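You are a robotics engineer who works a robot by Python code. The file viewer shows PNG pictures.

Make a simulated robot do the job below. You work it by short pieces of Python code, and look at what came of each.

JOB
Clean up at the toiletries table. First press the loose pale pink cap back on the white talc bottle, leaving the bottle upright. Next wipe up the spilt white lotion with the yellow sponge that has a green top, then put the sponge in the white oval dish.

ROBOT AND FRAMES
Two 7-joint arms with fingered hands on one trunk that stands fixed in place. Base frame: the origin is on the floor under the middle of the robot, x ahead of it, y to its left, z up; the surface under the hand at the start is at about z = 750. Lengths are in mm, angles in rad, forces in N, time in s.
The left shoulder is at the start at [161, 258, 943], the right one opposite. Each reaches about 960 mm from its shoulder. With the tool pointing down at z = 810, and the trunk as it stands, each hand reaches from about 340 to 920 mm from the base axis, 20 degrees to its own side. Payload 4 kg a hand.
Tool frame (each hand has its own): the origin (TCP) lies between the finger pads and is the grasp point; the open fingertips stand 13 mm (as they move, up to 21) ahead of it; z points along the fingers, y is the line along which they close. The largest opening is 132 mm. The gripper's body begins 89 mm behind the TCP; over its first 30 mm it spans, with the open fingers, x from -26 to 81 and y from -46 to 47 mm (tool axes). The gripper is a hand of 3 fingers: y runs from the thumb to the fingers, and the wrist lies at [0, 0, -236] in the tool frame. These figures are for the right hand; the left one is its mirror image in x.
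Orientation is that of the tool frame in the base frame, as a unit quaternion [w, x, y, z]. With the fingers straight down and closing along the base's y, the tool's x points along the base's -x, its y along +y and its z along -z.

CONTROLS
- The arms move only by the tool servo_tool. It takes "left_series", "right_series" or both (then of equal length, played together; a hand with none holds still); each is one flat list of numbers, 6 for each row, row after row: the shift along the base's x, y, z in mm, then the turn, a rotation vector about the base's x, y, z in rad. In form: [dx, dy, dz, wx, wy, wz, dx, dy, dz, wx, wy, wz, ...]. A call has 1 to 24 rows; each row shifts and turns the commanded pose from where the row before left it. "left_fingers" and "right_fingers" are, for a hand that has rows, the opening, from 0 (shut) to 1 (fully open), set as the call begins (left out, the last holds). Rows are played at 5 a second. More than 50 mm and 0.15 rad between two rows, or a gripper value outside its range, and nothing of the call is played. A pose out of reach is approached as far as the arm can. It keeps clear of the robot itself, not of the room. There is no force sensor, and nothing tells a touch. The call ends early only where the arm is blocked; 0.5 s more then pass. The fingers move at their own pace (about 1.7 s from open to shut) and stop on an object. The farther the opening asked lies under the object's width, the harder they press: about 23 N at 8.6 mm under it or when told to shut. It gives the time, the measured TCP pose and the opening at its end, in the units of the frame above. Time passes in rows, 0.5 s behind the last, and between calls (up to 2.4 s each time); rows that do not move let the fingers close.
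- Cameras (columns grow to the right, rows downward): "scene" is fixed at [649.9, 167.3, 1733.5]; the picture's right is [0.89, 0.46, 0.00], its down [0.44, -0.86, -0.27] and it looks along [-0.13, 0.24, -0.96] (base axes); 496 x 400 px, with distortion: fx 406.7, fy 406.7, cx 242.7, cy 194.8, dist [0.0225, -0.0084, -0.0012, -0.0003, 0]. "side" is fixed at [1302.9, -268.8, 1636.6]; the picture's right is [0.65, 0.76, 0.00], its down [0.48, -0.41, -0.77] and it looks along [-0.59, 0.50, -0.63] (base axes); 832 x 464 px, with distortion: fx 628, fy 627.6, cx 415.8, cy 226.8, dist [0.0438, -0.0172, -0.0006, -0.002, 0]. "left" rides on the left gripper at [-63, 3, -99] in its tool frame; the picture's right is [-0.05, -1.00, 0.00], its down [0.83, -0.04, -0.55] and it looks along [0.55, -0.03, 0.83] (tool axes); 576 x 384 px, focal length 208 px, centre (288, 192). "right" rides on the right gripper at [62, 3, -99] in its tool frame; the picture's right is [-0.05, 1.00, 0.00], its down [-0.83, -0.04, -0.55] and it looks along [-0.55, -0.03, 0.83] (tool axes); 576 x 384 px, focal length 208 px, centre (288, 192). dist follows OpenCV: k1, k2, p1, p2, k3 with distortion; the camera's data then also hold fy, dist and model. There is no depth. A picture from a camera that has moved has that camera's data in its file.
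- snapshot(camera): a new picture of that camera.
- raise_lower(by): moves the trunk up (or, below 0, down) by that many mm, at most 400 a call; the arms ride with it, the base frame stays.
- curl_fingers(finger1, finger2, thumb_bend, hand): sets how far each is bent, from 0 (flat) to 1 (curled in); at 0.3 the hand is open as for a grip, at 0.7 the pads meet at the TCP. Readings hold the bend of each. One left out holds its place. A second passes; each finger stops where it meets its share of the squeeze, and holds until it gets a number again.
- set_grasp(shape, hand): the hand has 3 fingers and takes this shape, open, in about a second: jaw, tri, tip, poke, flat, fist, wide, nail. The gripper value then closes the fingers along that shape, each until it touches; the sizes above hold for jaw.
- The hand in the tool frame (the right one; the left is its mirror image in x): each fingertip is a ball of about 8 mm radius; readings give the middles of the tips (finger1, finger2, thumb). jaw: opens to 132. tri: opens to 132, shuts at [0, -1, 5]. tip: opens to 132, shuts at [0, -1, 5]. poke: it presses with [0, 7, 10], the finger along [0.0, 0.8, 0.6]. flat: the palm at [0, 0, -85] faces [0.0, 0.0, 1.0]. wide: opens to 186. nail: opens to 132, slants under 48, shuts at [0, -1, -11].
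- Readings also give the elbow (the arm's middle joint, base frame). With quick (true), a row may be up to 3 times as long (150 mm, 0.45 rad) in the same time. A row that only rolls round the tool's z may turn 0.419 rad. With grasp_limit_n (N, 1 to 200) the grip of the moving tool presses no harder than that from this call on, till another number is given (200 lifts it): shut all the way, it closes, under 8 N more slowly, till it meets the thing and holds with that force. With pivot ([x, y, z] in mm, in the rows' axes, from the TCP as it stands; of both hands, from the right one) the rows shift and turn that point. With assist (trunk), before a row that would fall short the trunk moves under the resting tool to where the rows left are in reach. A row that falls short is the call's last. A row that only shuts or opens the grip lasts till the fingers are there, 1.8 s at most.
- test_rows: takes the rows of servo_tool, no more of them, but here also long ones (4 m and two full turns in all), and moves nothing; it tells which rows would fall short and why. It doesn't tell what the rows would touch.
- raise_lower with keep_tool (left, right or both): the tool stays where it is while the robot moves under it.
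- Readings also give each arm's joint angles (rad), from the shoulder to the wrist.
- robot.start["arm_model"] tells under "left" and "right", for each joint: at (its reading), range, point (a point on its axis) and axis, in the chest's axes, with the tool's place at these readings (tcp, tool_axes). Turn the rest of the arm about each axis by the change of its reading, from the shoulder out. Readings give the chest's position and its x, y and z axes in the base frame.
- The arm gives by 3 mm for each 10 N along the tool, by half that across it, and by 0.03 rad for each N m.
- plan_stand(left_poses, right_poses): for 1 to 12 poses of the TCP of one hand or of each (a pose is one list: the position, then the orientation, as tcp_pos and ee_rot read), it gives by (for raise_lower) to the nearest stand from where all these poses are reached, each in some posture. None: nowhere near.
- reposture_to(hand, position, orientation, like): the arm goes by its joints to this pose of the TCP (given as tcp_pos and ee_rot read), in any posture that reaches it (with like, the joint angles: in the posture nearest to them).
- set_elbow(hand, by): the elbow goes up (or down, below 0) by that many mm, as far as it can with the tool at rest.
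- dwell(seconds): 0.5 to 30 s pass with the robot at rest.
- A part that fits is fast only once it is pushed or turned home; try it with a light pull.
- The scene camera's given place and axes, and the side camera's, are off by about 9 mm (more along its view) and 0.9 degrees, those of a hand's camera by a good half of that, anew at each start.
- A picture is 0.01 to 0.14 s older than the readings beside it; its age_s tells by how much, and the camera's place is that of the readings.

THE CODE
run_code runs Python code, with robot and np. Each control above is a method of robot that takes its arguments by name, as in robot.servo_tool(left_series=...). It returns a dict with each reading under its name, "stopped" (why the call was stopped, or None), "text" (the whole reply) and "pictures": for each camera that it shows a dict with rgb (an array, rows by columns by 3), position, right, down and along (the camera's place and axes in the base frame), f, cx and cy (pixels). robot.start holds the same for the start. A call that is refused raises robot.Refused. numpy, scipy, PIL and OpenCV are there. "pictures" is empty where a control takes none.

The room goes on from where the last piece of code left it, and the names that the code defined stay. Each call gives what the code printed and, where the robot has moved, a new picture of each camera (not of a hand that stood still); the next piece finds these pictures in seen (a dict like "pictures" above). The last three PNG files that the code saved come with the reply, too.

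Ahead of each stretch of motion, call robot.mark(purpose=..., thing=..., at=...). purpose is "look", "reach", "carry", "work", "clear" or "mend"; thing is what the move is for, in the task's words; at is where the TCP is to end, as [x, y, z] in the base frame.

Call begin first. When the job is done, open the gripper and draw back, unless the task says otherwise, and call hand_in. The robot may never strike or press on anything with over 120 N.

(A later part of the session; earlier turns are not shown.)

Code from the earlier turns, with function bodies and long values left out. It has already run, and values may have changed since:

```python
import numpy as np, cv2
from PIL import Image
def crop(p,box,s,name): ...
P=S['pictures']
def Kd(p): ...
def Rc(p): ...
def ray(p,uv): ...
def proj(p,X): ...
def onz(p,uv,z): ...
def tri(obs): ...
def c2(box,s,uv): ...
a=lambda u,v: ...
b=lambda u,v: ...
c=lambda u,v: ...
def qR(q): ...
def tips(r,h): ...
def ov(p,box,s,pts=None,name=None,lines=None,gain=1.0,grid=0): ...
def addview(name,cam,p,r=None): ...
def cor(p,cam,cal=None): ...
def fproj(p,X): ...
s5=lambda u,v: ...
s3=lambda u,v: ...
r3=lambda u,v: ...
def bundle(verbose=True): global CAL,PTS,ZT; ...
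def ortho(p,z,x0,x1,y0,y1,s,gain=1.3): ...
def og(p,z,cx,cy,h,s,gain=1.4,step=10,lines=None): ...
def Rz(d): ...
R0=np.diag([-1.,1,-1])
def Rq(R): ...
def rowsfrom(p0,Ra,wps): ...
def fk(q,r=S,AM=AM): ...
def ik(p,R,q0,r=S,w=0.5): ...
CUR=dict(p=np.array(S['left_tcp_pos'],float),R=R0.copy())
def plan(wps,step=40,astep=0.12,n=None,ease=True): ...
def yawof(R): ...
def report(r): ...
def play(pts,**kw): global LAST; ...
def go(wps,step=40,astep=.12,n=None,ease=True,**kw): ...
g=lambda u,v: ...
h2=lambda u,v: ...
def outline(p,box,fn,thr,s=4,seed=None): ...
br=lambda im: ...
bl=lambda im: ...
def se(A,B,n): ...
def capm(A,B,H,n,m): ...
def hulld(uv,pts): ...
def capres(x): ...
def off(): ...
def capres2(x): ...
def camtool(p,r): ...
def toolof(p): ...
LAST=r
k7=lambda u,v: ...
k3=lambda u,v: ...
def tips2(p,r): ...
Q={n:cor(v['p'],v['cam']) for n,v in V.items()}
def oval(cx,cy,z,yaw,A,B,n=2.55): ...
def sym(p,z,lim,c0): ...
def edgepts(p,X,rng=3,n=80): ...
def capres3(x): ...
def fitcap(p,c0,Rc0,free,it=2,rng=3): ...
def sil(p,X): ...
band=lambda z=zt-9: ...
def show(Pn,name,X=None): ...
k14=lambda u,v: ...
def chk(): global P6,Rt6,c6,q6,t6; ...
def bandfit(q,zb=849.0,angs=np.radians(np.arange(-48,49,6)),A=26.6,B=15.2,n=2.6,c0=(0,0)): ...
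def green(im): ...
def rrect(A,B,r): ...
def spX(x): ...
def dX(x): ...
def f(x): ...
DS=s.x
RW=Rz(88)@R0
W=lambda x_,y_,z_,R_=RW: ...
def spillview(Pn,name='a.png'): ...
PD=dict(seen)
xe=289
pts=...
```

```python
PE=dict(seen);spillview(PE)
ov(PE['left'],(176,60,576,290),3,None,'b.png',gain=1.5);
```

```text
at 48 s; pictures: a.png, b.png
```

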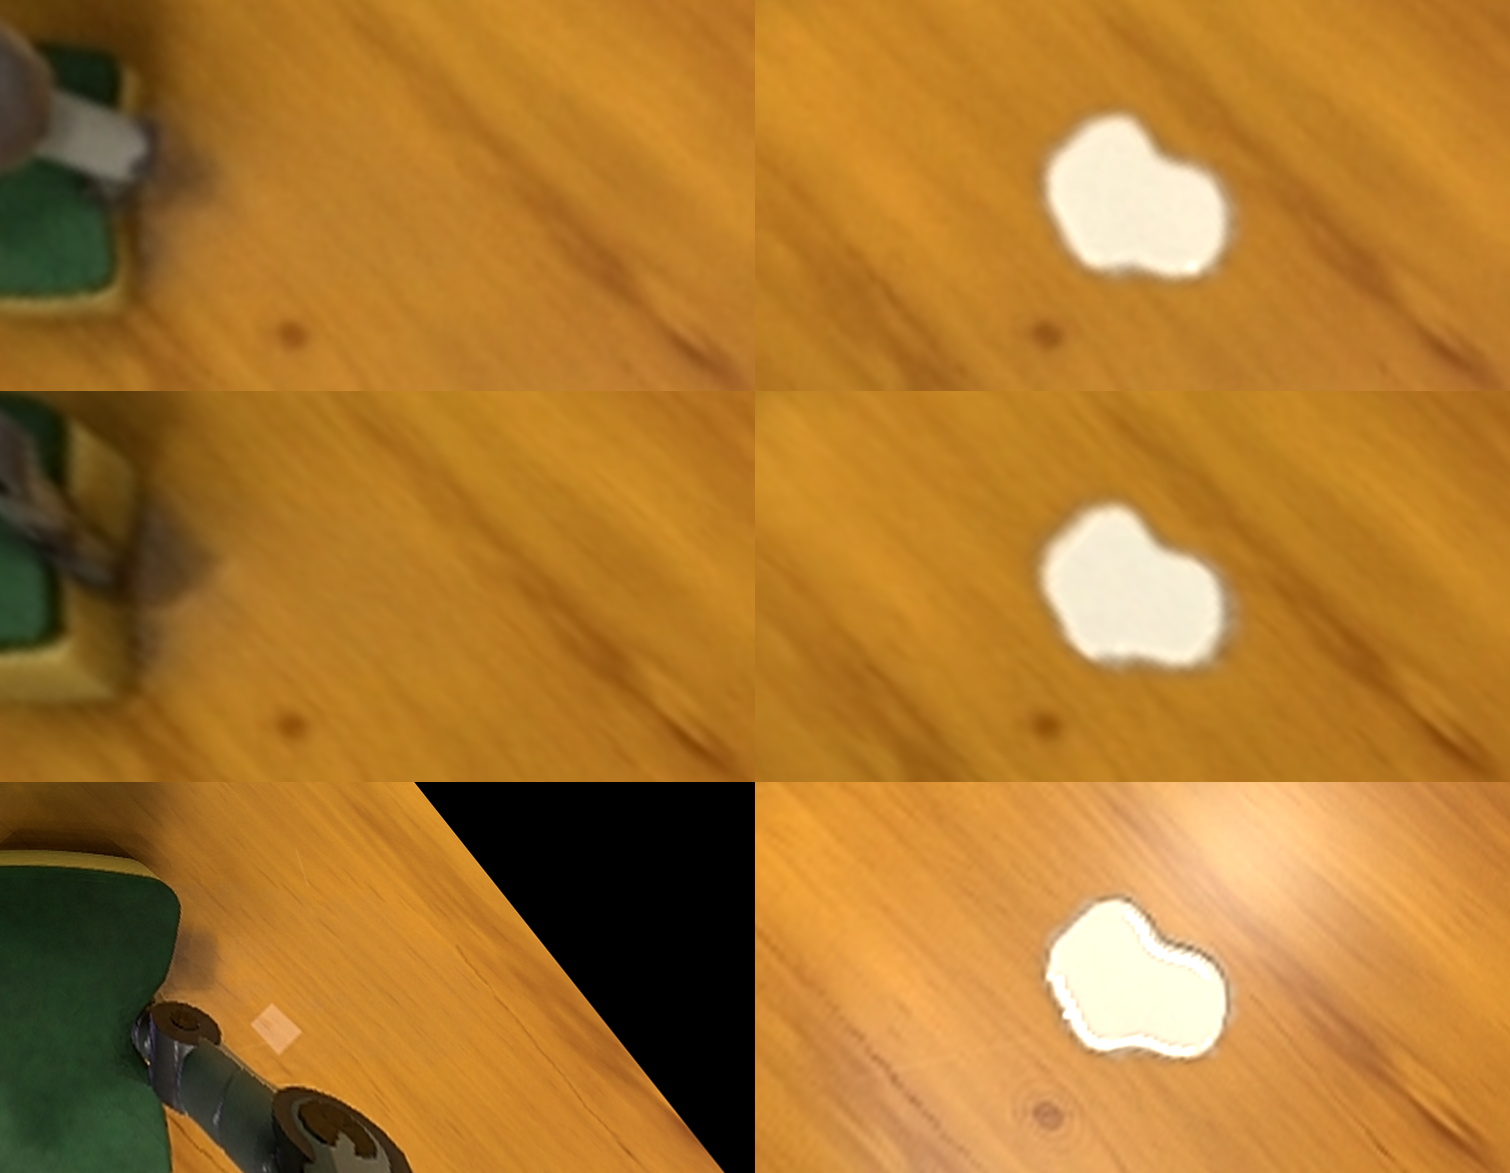

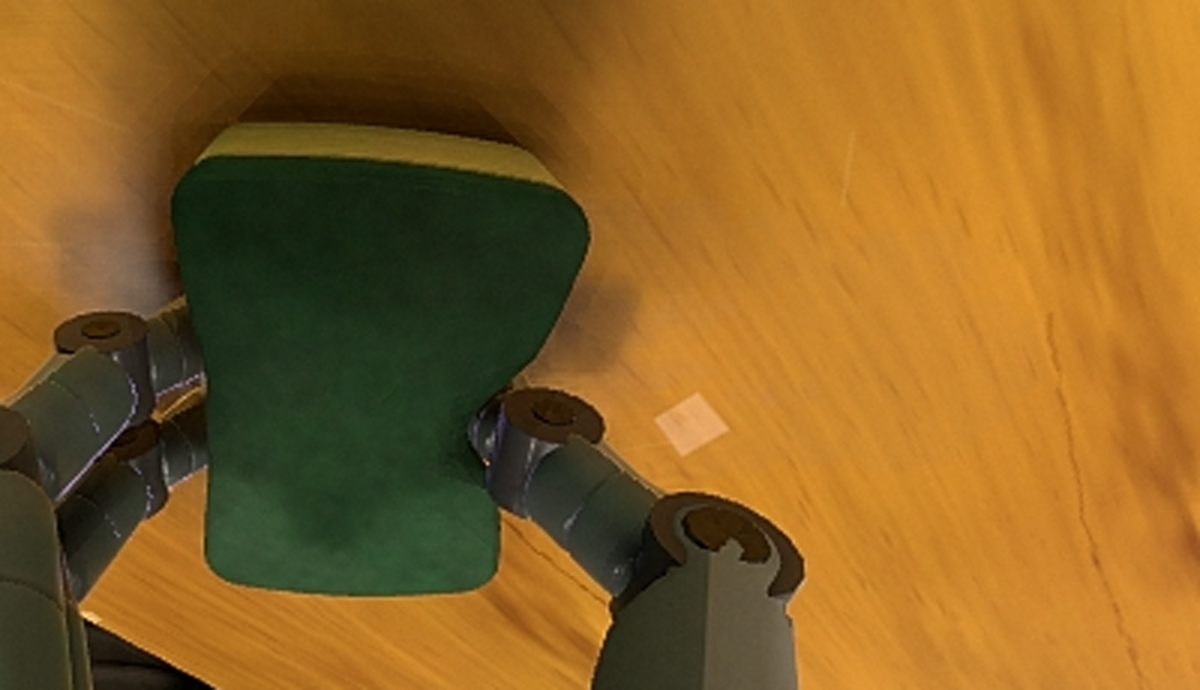

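```python
q=np.array(LAST['left_joint angles']);print(fk(q,LAST)[0],fk(q,LAST)[2][3])
d0=fk(q,LAST)[0]-np.array(LAST['left_tcp_pos'])
path=[([x_,433,770],RW) for x_ in range(290,491,20)]
for t in np.linspace(0,1,10)[1:]: path.append(([490+340*t,433-192*t,770+60*min(1,3*t)],Rz(88+44*t)@R0))
for p_,R_ in path:
    q,e=ik(np.array(p_)+d0,R_,q,LAST);print(np.array(p_),q,round(e,1),fk(q,LAST)[2][3])
ov(PE['side'],(270,40,430,210),6,None,'a.png',gain=1.5);
```

```text
[284.02 431.63 772.23] [-44.13 513.41 848.52]
[290 433 770] [ 2.5   2.37 -1.59  2.51 -1.52  2.01  0.12] 0.5 [-41.22 516.12 849.67]
[310 433 770] [ 2.49  2.29 -1.62  2.48 -1.52  1.98  0.17] 0.0 [-20.86 533.86 859.22]
[330 433 770] [ 2.49  2.21 -1.65  2.44 -1.53  1.95  0.22] 0.0 [  0.06 549.14 868.88]
[350 433 770] [ 2.49  2.13 -1.68  2.4  -1.53  1.92  0.25] 0.0 [ 21.01 561.91 878.44]
[370 433 770] [ 2.49  2.06 -1.7   2.35 -1.53  1.9   0.28] 0.0 [ 41.78 572.39 887.89]
[390 433 770] [ 2.48  1.99 -1.72  2.31 -1.53  1.87  0.31] 0.0 [ 62.25 580.83 897.19]
[410 433 770] [ 2.48  1.92 -1.74  2.26 -1.53  1.85  0.32] 0.0 [ 82.38 587.41 906.3 ]
[430 433 770] [ 2.47  1.85 -1.76  2.21 -1.53  1.82  0.34] 0.0 [102.12 592.32 915.17]
[450 433 770] [ 2.47  1.79 -1.77  2.15 -1.53  1.8   0.34] 0.0 [121.48 595.72 923.78]
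[470 433 770] [ 2.46  1.73 -1.79  2.1  -1.53  1.77  0.35] 0.0 [140.46 597.74 932.07]
[490 433 770] [ 2.46  1.67 -1.8   2.04 -1.52  1.75  0.35] 0.0 [159.08 598.48 940.  ]
[527.78 411.67 790.  ] [ 2.46  1.52 -1.79  1.95 -1.48  1.74  0.49] 0.0 [206.35 594.91 961.11]
[565.56 390.33 810.  ] [ 2.46  1.37 -1.78  1.84 -1.44  1.74  0.61] 0.0 [250.54 584.18 981.12]
[603.33 369.   830.  ] [ 2.46  1.23 -1.77  1.71 -1.41  1.74  0.71] 0.0 [291.43 567.23 999.62]
[641.11 347.67 830.  ] [ 2.44  1.1  -1.78  1.59 -1.39  1.71  0.79] 0.0 [ 327.65  546.9  1010.39]
[678.89 326.33 830.  ] [ 2.41  0.98 -1.78  1.46 -1.38  1.69  0.86] 0.0 [ 361.77  522.05 1018.35]
[716.67 305.   830.  ] [ 2.39  0.85 -1.78  1.31 -1.37  1.67  0.92] 0.0 [ 393.69  492.48 1023.63]
[754.44 283.67 830.  ] [ 2.36  0.72 -1.78  1.13 -1.36  1.67  0.96] 0.0 [ 423.37  457.48 1026.18]
[792.22 262.33 830.  ] [ 2.33  0.57 -1.79  0.92 -1.34  1.67  0.99] 0.0 [ 450.72  415.12 1025.65]
[830. 241. 830.] [ 2.3   0.4  -1.79  0.65 -1.33  1.68  0.97] 0.0 [ 475.51  359.93 1020.76]
at 48 s; pictures: a.png
```

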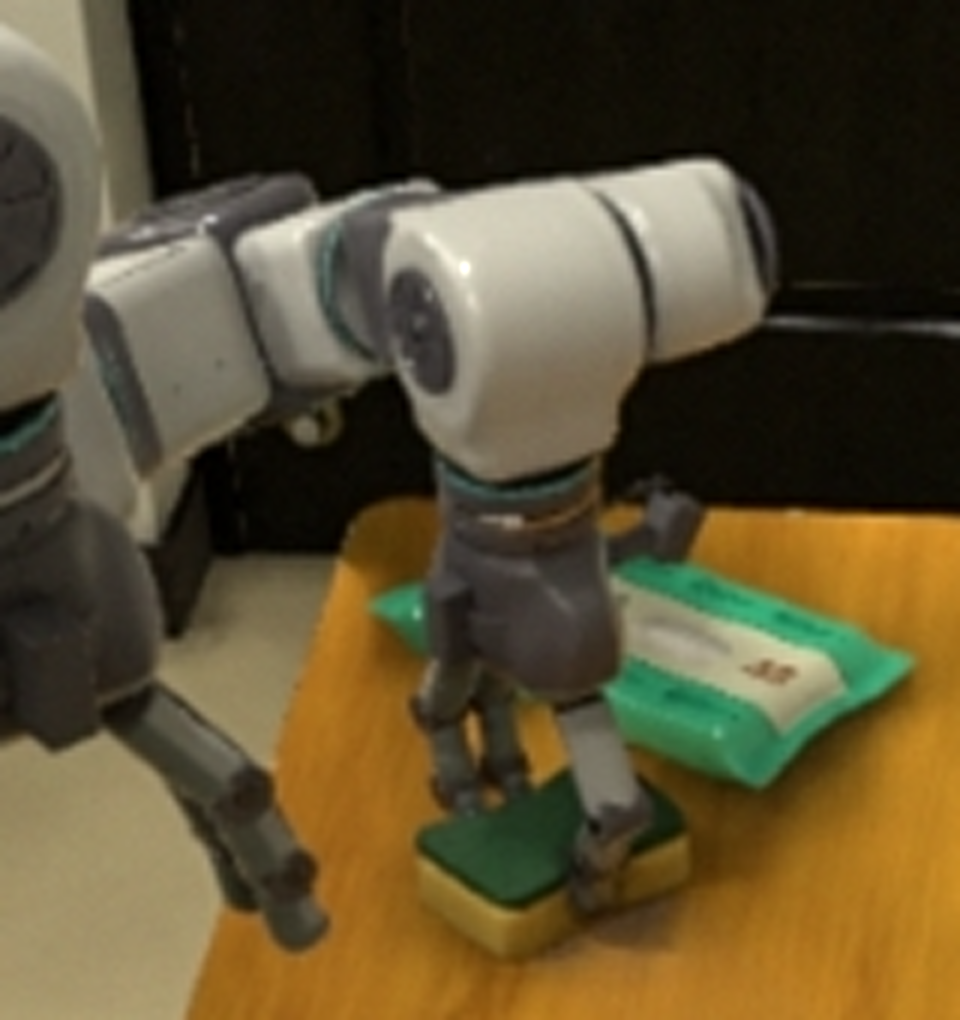

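```python
robot.mark(purpose='work',thing='spilt white lotion',at=[470,433,768])
r=play([W(x_,433,767.8) for x_ in (292,297,303,310,318,326,334,342,351,360,370,380)])
if r['left_elbow'][2]>872 and not r['stopped']:
    r=play([W(x_,433,767.8) for x_ in (390,402,414,427,440,452,463,470)])
```

```text
stopped None tcp [377.5, 433.6, 767.9] cmd [382.2 434.  767.8] yaw 88.05 zax [-0.007, 0.002, -1.0] w 39.8
q [2.463, 2.019, -1.801, 2.32, -1.592, 1.838, 0.286] elbow [45.5, 578.5, 912.1] tips [[-13.0, 29.3, 6.7], [12.3, 28.2, 6.3], [-0.7, -31.6, 4.1]] chest [118.0, 1.5, 986.2]
stopped None tcp [468.7, 431.9, 768.2] cmd [472.2 434.  767.8] yaw 88.05 zax [-0.006, 0.003, -1.0] w 40.2
q [2.402, 1.719, -1.798, 2.093, -1.546, 1.731, 0.347] elbow [136.1, 599.4, 949.8] tips [[-13.0, 29.3, 6.7], [12.3, 28.2, 6.3], [0.0, -31.1, 5.7]] chest [122.1, 2.4, 978.9]
at 53 s; pictures: scene, left, side
```

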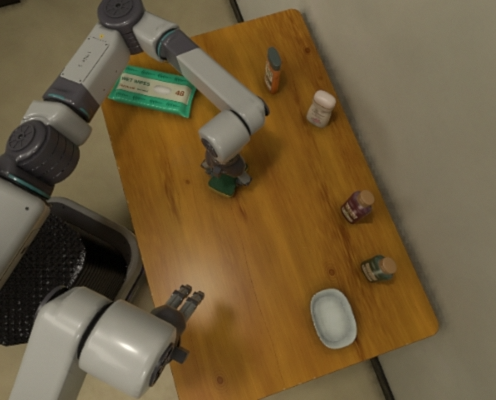

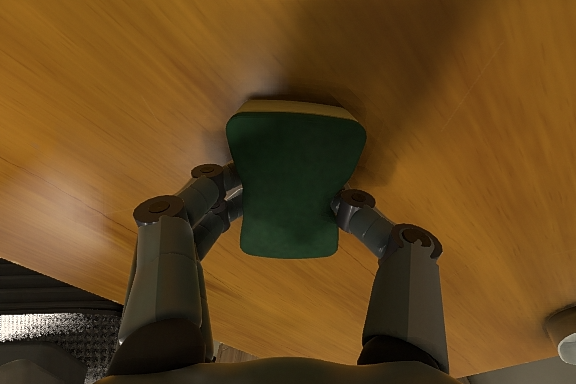

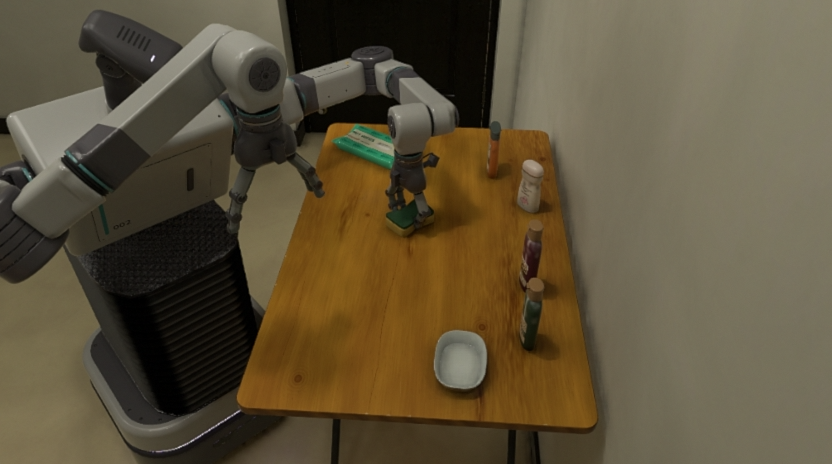

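```python
def spillview(Pn,name='a.png'):
    a_=[ortho(cor(Pn[n],n),ZT,230,560,350,515,2.3,1.5) for n in ['scene','side','left']]
    b_=[ortho(Q[n],ZT,230,560,350,515,2.3,1.5) for n in ['scene','side','left']]
    Image.fromarray(np.hstack([np.vstack(a_),np.vstack(b_)])).save(name)
PF=dict(seen);spillview(PF)
ov(PF['left'],(0,60,400,290),3,None,'b.png',gain=1.5);
```

```text
at 53 s; pictures: a.png, b.png
```

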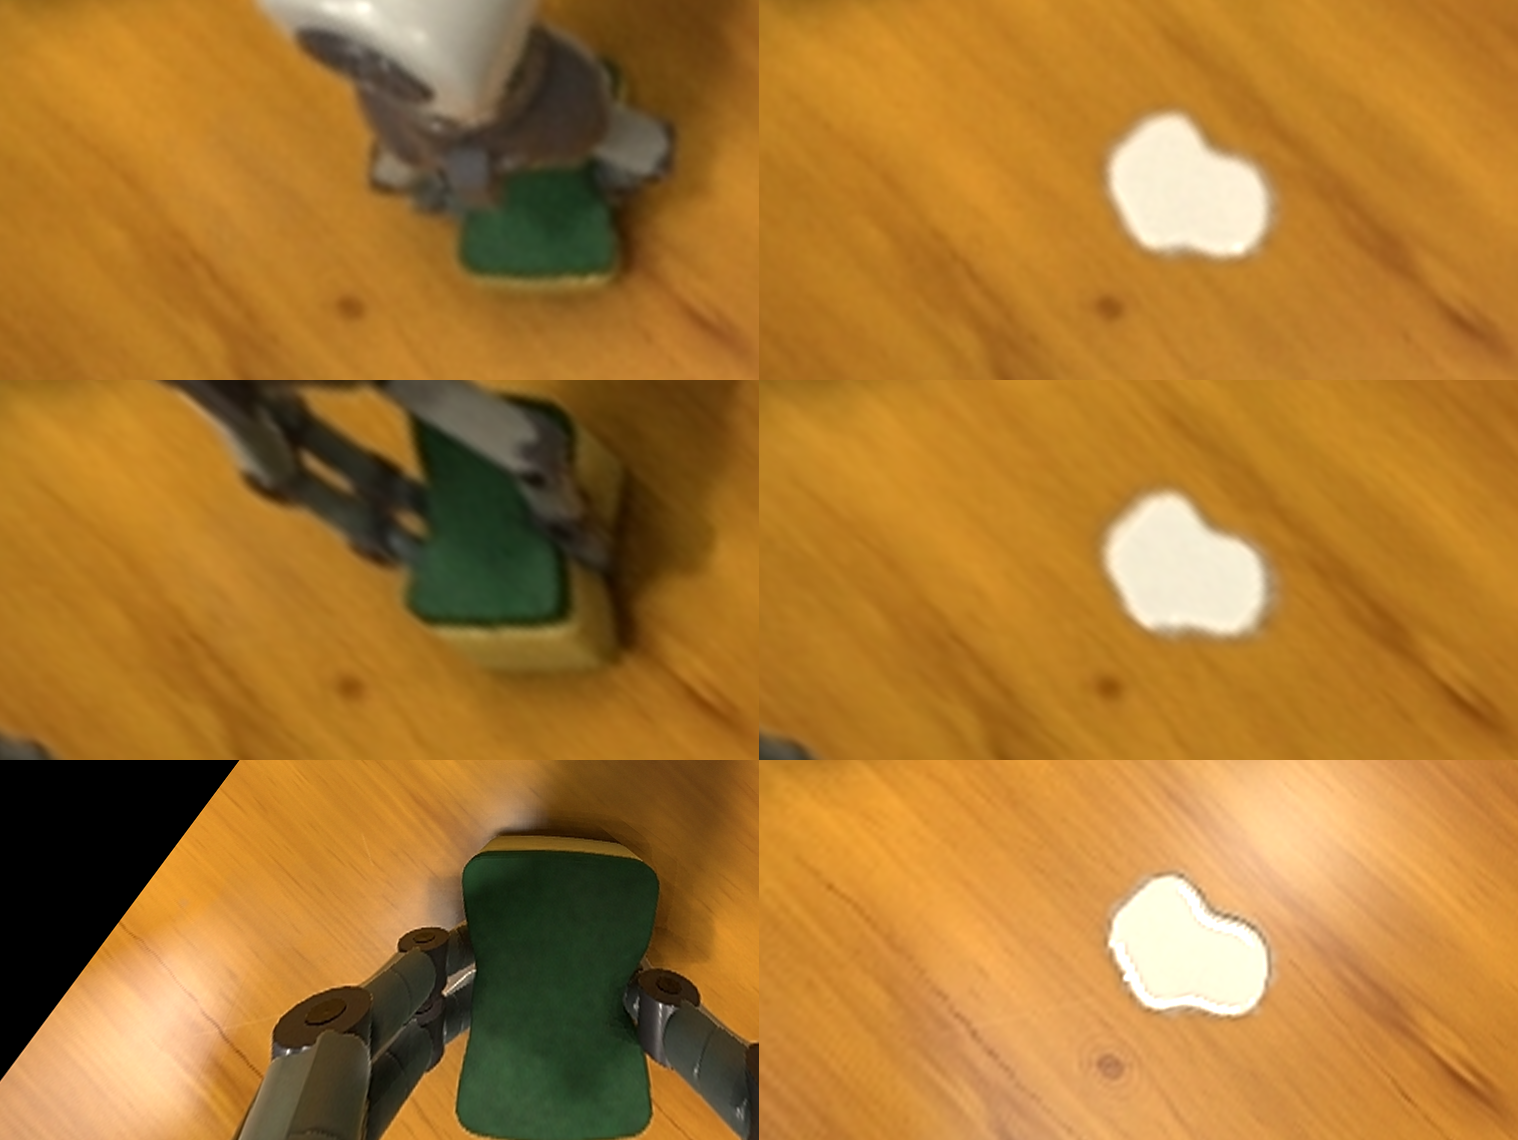

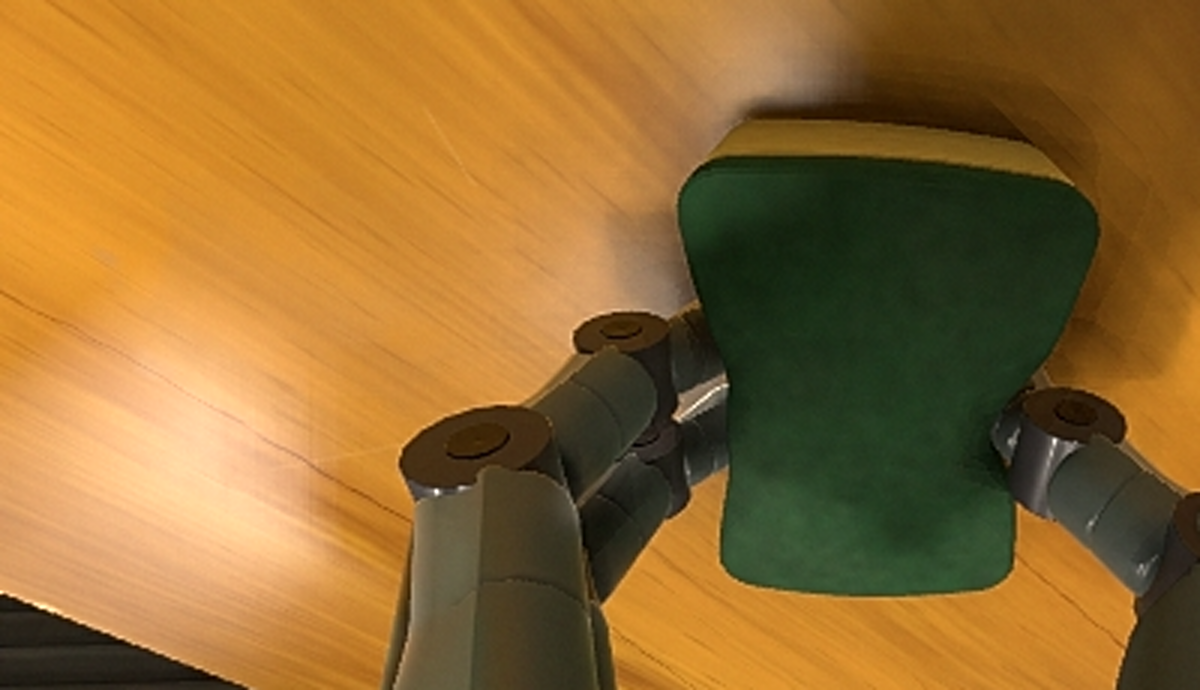

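```python
def filmmap(Pn,n):
    def ratio(p):
        im=ortho(cor(p,n),ZT,230,560,350,515,2.3,1.0).astype(np.float32);im=cv2.GaussianBlur(im,(0,0),4);return im[...,2]/(im[...,0]+1)
    d=ratio(Pn[n])-ratio(P[n]);d-=np.median(d[:,:60]);return d
ims=[]
for Pn in (PD,PF):
    ds=[filmmap(Pn,n) for n in ('scene','side')]
    print([float(d[100:290,140:330].mean().round(4)) for d in ds])
    ims.append(np.vstack([np.clip(128+d*1000,0,255).astype(np.uint8) for d in ds]))
Image.fromarray(np.hstack(ims)).save('a.png')
RD=Rz(132.2)@R0
ptsD=plan([W(476,431,790),W(560,385,822,Rz(98)@R0),W(740,285,830,Rz(122)@R0),W(822,245,818,RD),W(830,241,806,RD)],step=40)
for p_,R_ in ptsD: print(p_,round(yawof(R_),1))
print(robot.test_rows(left_series=rowsfrom(CUR['p'],CUR['R'],ptsD+[W(830,241,780,RD),W(830,241,850,RD)]))['text'])
```

```text
[0.06840000301599503, 0.07199999690055847]
[0.02239999920129776, 0.04039999842643738]
[476.15 432.75 785.63] 88.0
[501.74 420.15 806.99] 90.1
[532.4  402.82 817.04] 94.1
[564.01 385.   822.16] 98.2
[595.93 367.15 824.72] 102.3
[627.76 349.07 826.77] 106.6
[659.62 330.98 828.31] 110.9
[691.61 313.09 829.36] 115.3
[723.84 295.61 829.92] 119.6
[756.42 278.81 829.69] 124.0
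[789.28 262.84 826.68] 128.9
[821.55 247.31 819.07] 132.2
[832.2 242.  806. ] 132.2
every row is in reach
left fingertips at the last pose, as now bent (base frame): [[800.0, 230.0, 845.0], [816.0, 212.0, 845.0], [852.0, 261.0, 846.0]]
at 53 s; pictures: scene, side, a.png
```

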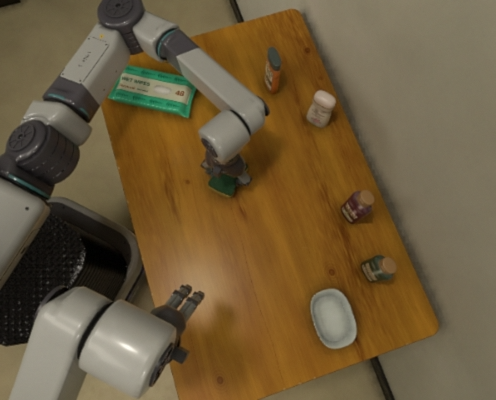

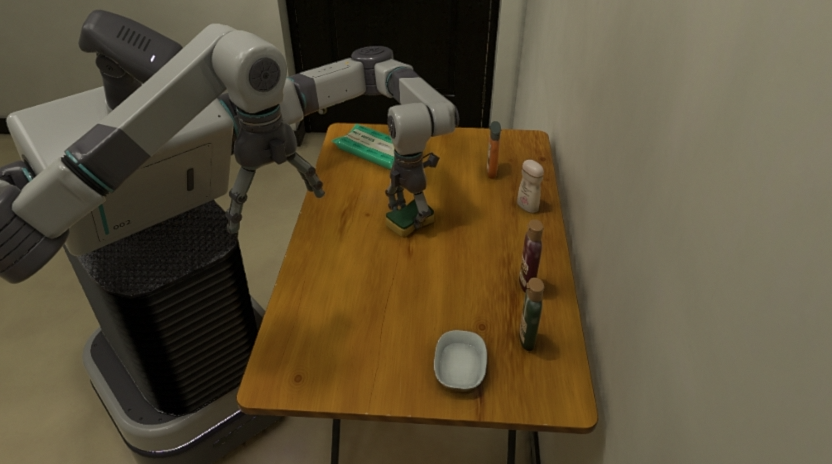

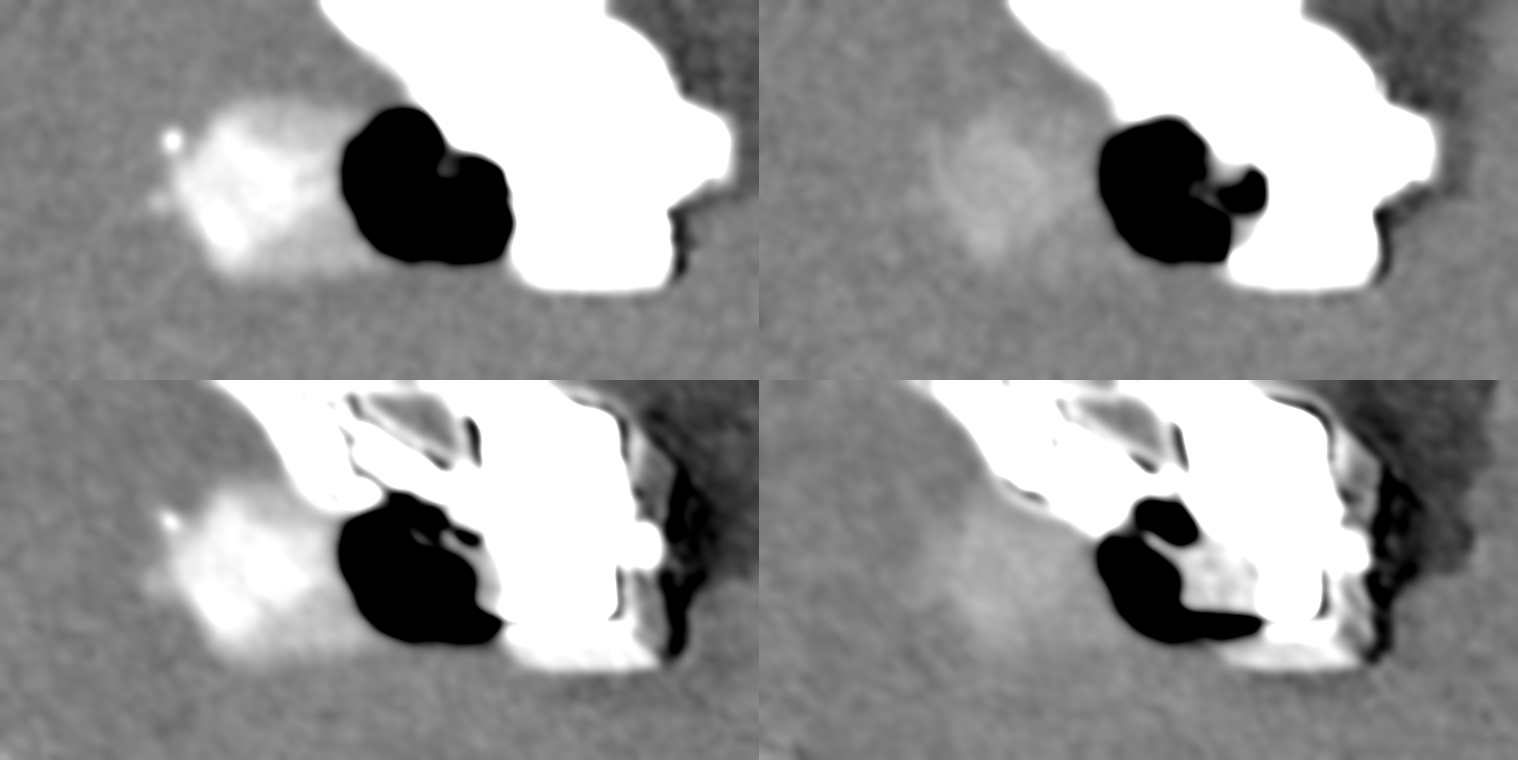

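```python
robot.mark(purpose='work',thing='spilt white lotion',at=[440,433,768])
r=play([W(x_,433,767.8) for x_ in (462,446,428,410,392,375,359,344,330,317,306,300,303,312,324,337,351,366,382,399,416,431,440)])
```

```text
stopped None tcp [438.9, 432.1, 768.6] cmd [442.2 434.  767.8] yaw 88.06 zax [-0.006, 0.0, -1.0] w 39.9
q [2.011, 1.826, -1.386, 2.187, -1.475, 1.696, 0.333] elbow [104.0, 594.4, 959.3] tips [[-13.0, 29.3, 6.7], [11.9, 27.9, 6.0], [0.0, -31.1, 5.7]] chest [126.8, 0.9, 966.8]
at 58 s; pictures: scene, left, side
```

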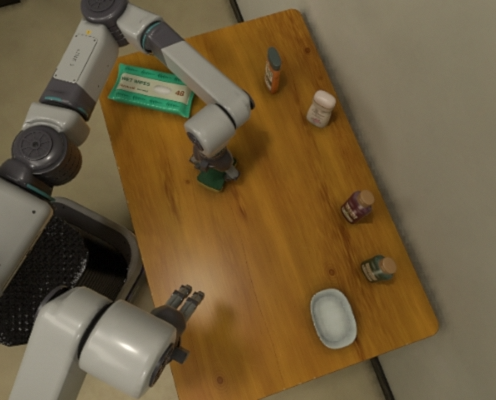

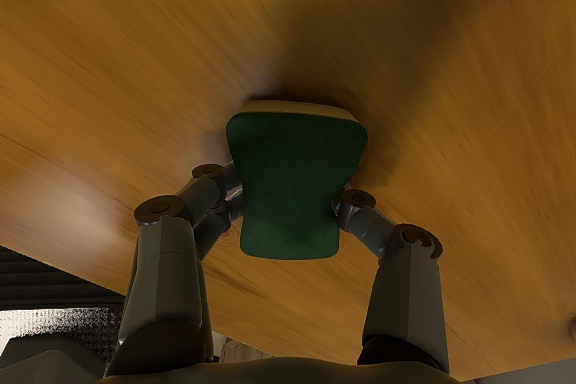

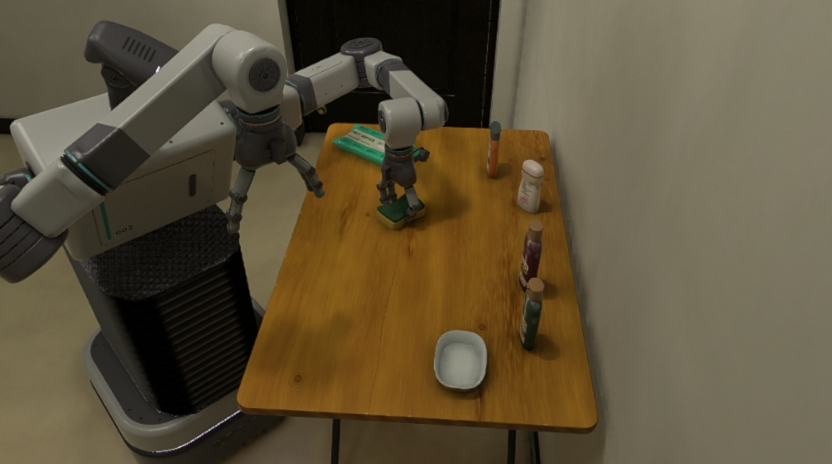

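```python
PG=dict(seen);ims=[]
for Pn in (PF,PG):
    ds=[filmmap(Pn,n) for n in ('scene','side')]
    print([float(d[170:250,200:270].mean().round(4)) for d in ds])
    ims.append(np.vstack([np.clip(128+d*1000,0,255).astype(np.uint8) for d in ds]))
Image.fromarray(np.hstack(ims)).save('a.png')
ptsD=plan([W(448,431,790),W(545,390,822,Rz(98)@R0),W(740,285,830,Rz(122)@R0),W(822,245,818,RD),W(830,241,806,RD)],step=40)
print(robot.test_rows(left_series=rowsfrom(CUR['p'],CUR['R'],ptsD+[W(830,241,780,RD),W(830,241,850,RD)]))['text'])
```

```text
[0.042399998754262924, 0.042399998754262924]
[0.02290000021457672, 0.02290000021457672]
every row is in reach
left fingertips at the last pose, as now bent (base frame): [[800.0, 230.0, 845.0], [817.0, 213.0, 845.0], [852.0, 261.0, 846.0]]
at 58 s; pictures: scene, side, a.png
```

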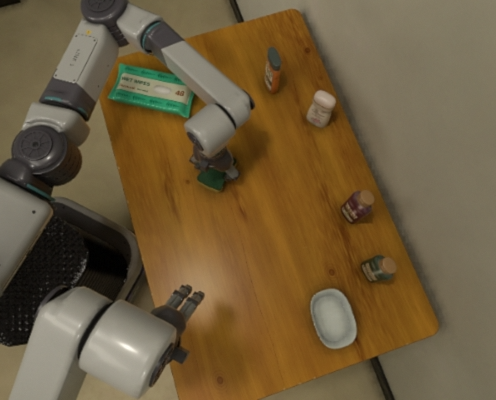

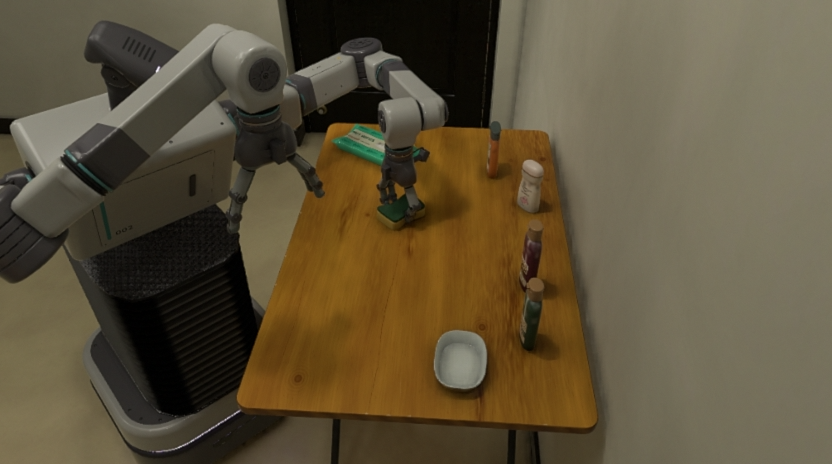

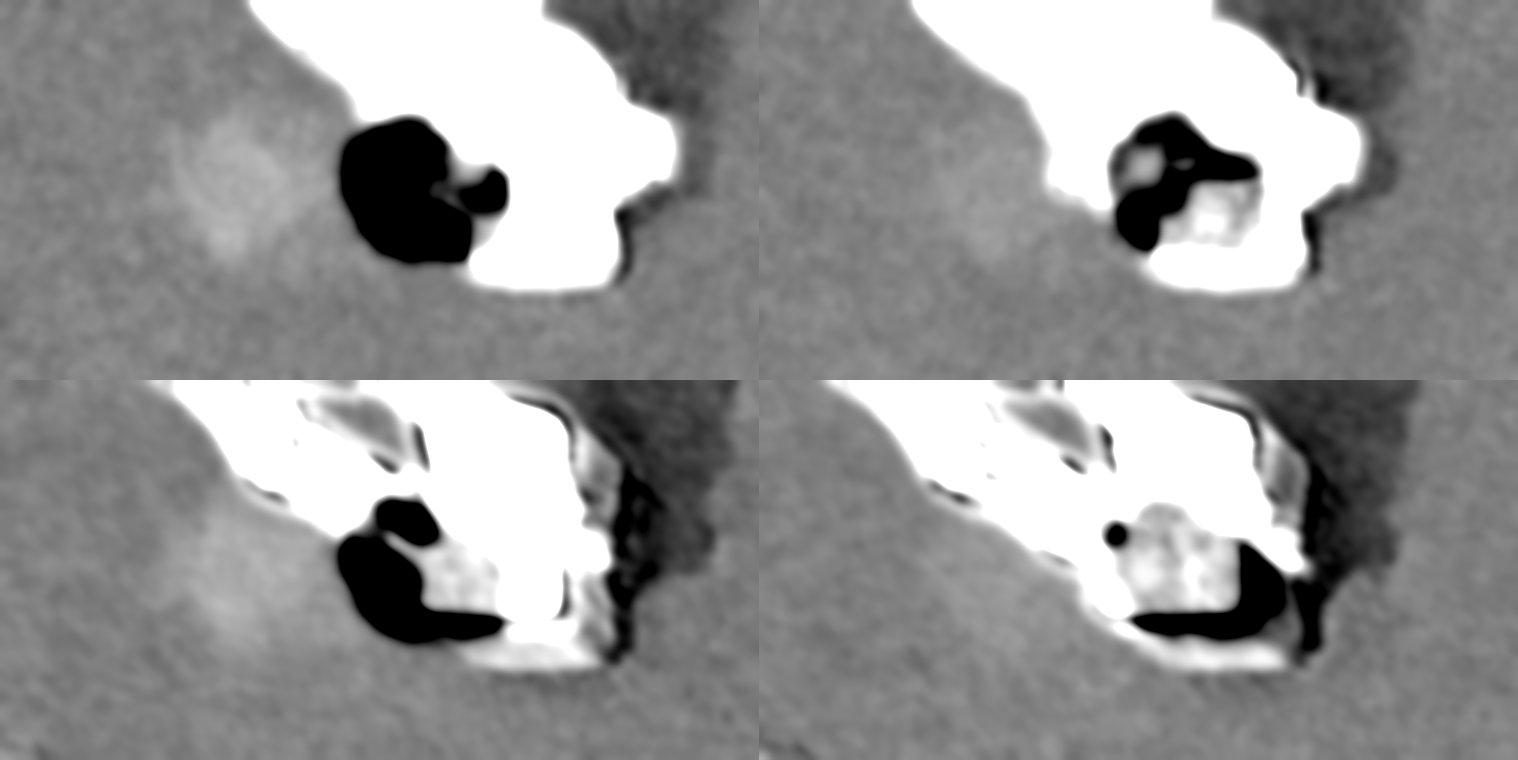

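```python
robot.mark(purpose='carry',thing='yellow sponge with a green top',at=[830,241,783])
r=play(ptsD)
```

```text
stopped None tcp [827.5, 241.2, 808.3] cmd [832.2 242.  806. ] yaw 132.25 zax [-0.001, 0.003, -1.0] w 39.9
q [2.136, 0.44, -1.374, 0.73, -1.7, 1.777, 1.021] elbow [481.1, 376.9, 978.8] tips [[-11.3, 27.5, 5.7], [11.9, 27.9, 6.0], [0.7, -32.1, 5.0]] chest [134.2, 0.6, 960.2]
at 62 s; pictures: scene, left, side
```

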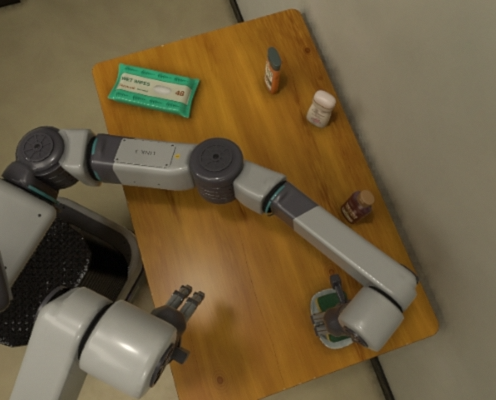

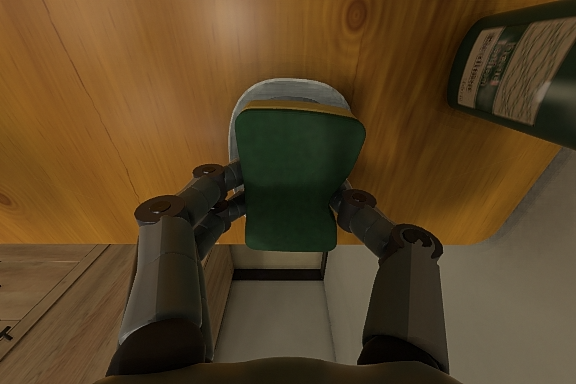

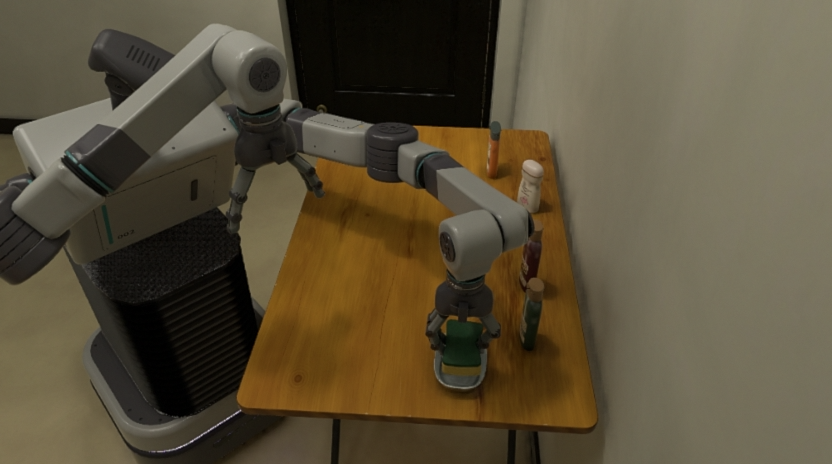

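```python
PH=dict(seen);qh=cor(PH['left'],'left');th_,Rth=toolof(PH['left']);print(th_,yawof(Rth))
X=dX(DS);rim=np.vstack([X[:72],X[:1]])
o=outline(qh,(225,95,375,260),green,0.04)
zs=th_[2]+5.6
S3=np.array([onz(qh,u,zs) for u in o[::4]]);L_=(S3-[DS[0],DS[1],0])@Rz(DS[3]+180)
print('sponge top in dish frame: x',L_[:,0].min(),L_[:,0].max(),'y',L_[:,1].min(),L_[:,1].max())
for xa in (-38,38):
    m=np.abs(L_[:,0]-xa)<3;print(xa,L_[m,1].min(),L_[m,1].max())
i1=ov(qh,(200,60,400,270),4,lines=[rim],gain=1.5);i2=ov(cor(PH['side'],'side'),(420,295,504,400),8,lines=[rim],gain=1.5)
Image.fromarray(np.hstack([i1,i2])).save('a.png')
spillview(PH,'b.png')
```

```text
[827.19 240.62 806.34] 132.2854535001759
sponge top in dish frame: x -45.48637792740173 51.37527713569507 y -34.30006993451864 35.05636454033782
-38 -33.63261596314056 29.267701872483194
38 -34.30006993451864 29.98896149225774
at 62 s; pictures: a.png, b.png
```

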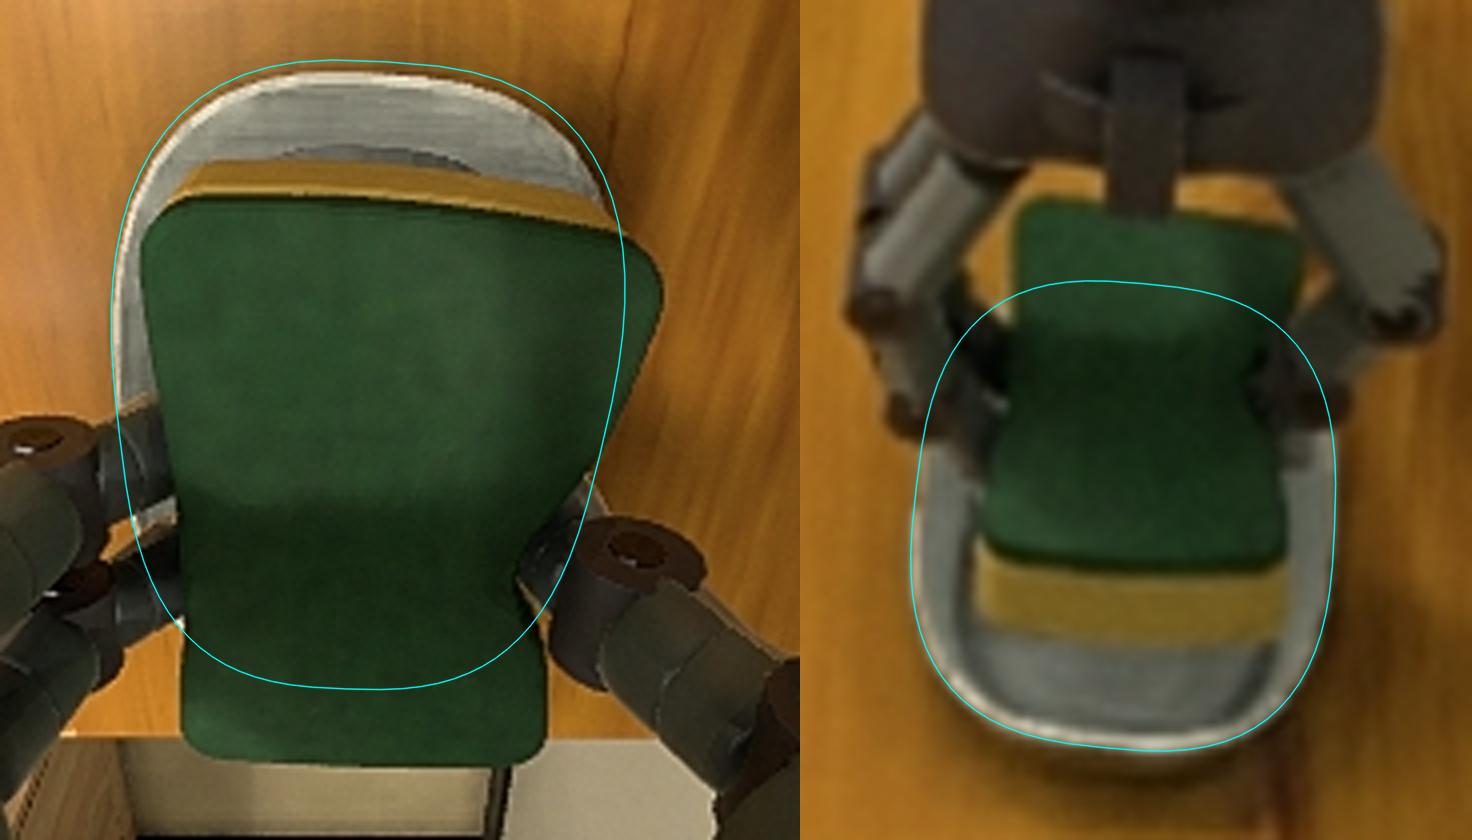

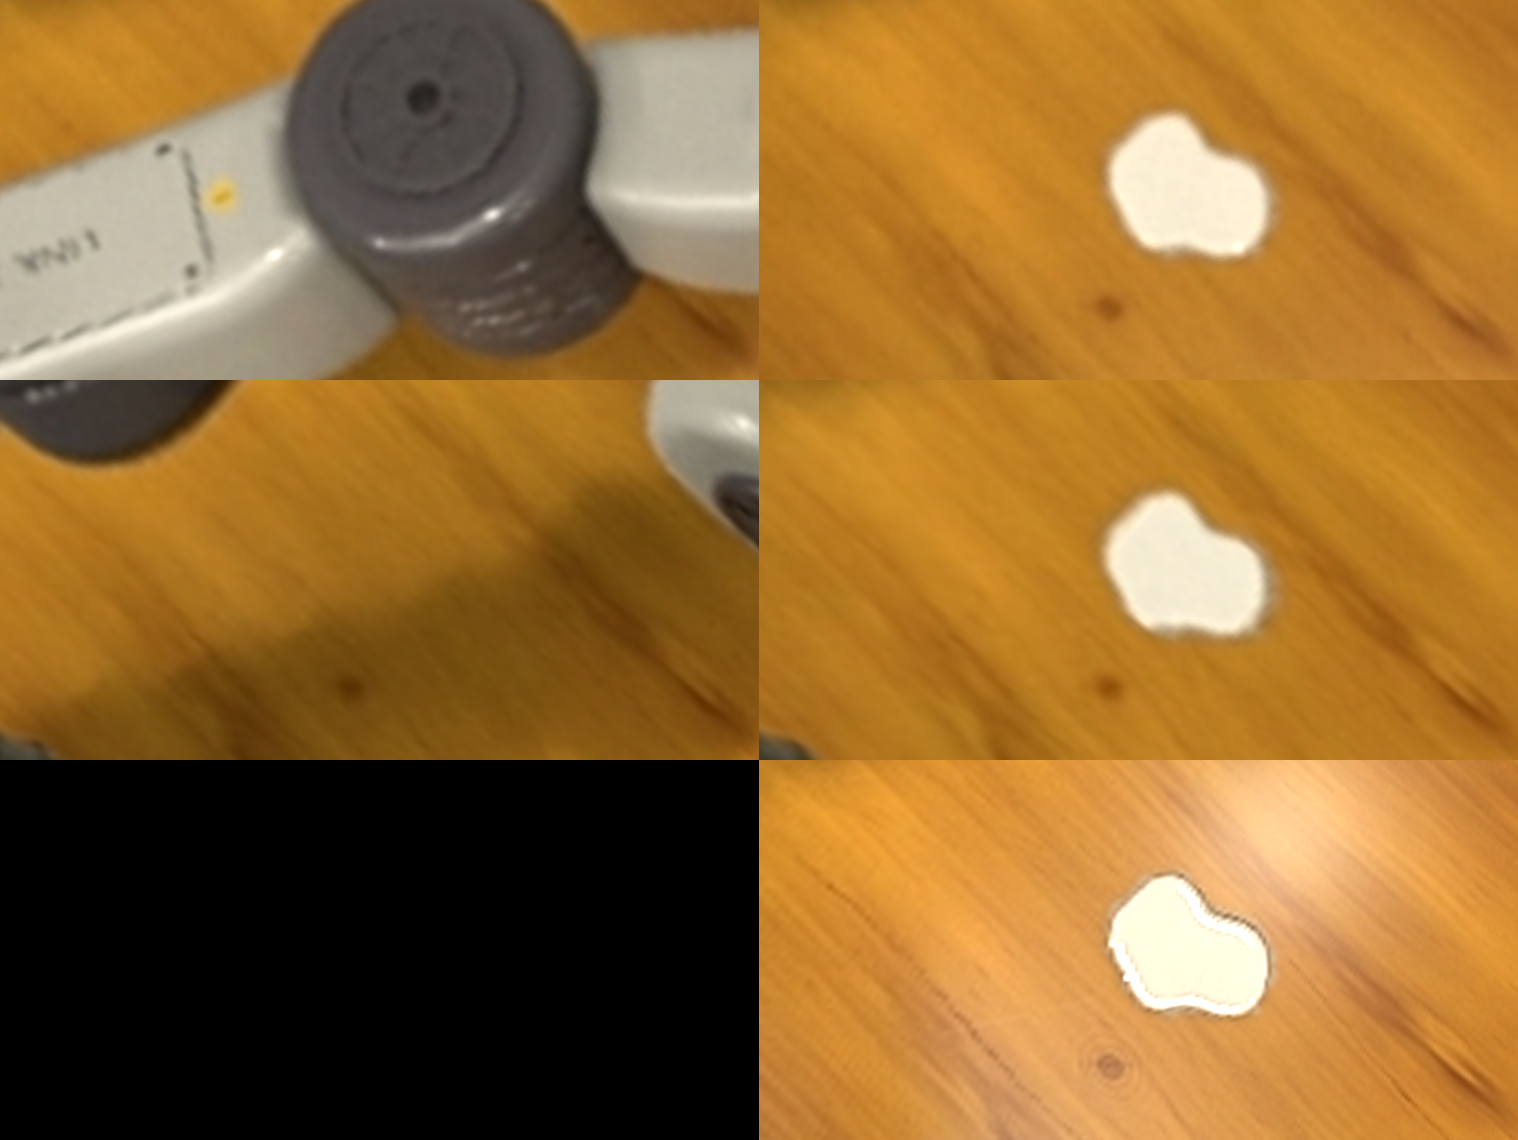

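```python
p0=CUR['p'].copy();dz=786.5-807.2
r=play([(p0+[1.2,-2.6,dz*.25],RD),(p0+[1.9,-4.2,dz*.55],RD),(p0+[1.9,-4.2,dz*.83],RD),(p0+[1.9,-4.2,dz],RD)])
```

```text
stopped None tcp [831.8, 237.3, 786.0] cmd [834.1 237.8 785.3] yaw 132.10 zax [-0.004, -0.0, -1.0] w 39.9
q [2.107, 0.433, -1.377, 0.728, -1.703, 1.747, 1.026] elbow [480.2, 368.6, 967.4] tips [[-11.3, 27.5, 5.7], [11.9, 27.9, 6.0], [0.7, -32.1, 5.0]] chest [134.1, 0.6, 960.2]
at 63 s; pictures: scene, left, side
```

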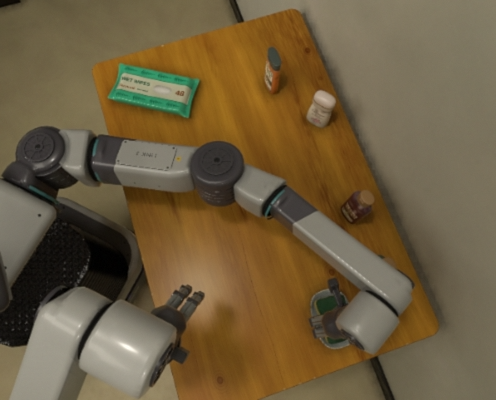

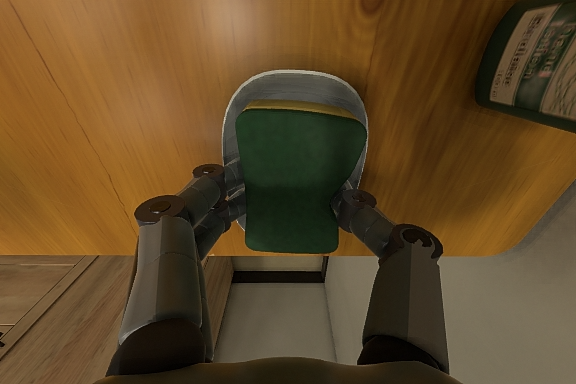

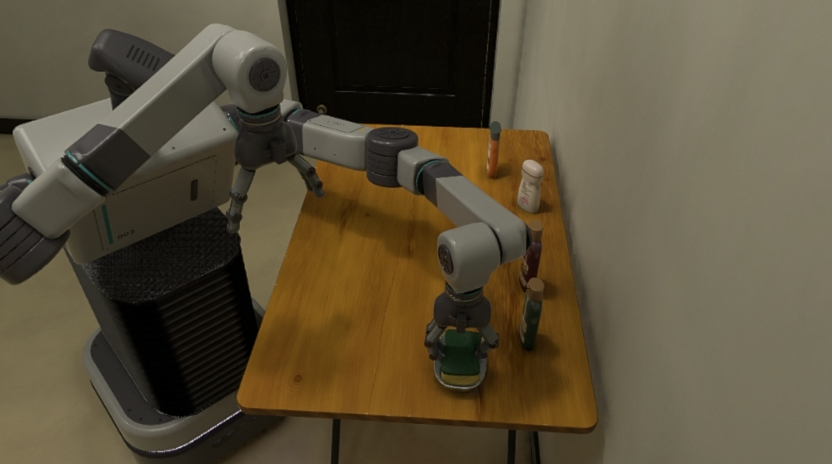

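```python
PI=dict(seen);qh=cor(PI['left'],'left');print(toolof(PI['left'])[0])
i1=ov(qh,(200,60,400,270),4,lines=[rim],gain=1.6);i2=ov(cor(PI['side'],'side'),(420,295,504,400),8,gain=1.7)
Image.fromarray(np.hstack([i1,i2])).save('a.png')
```

```text
[829.9  235.37 785.  ]
at 63 s; pictures: a.png
```

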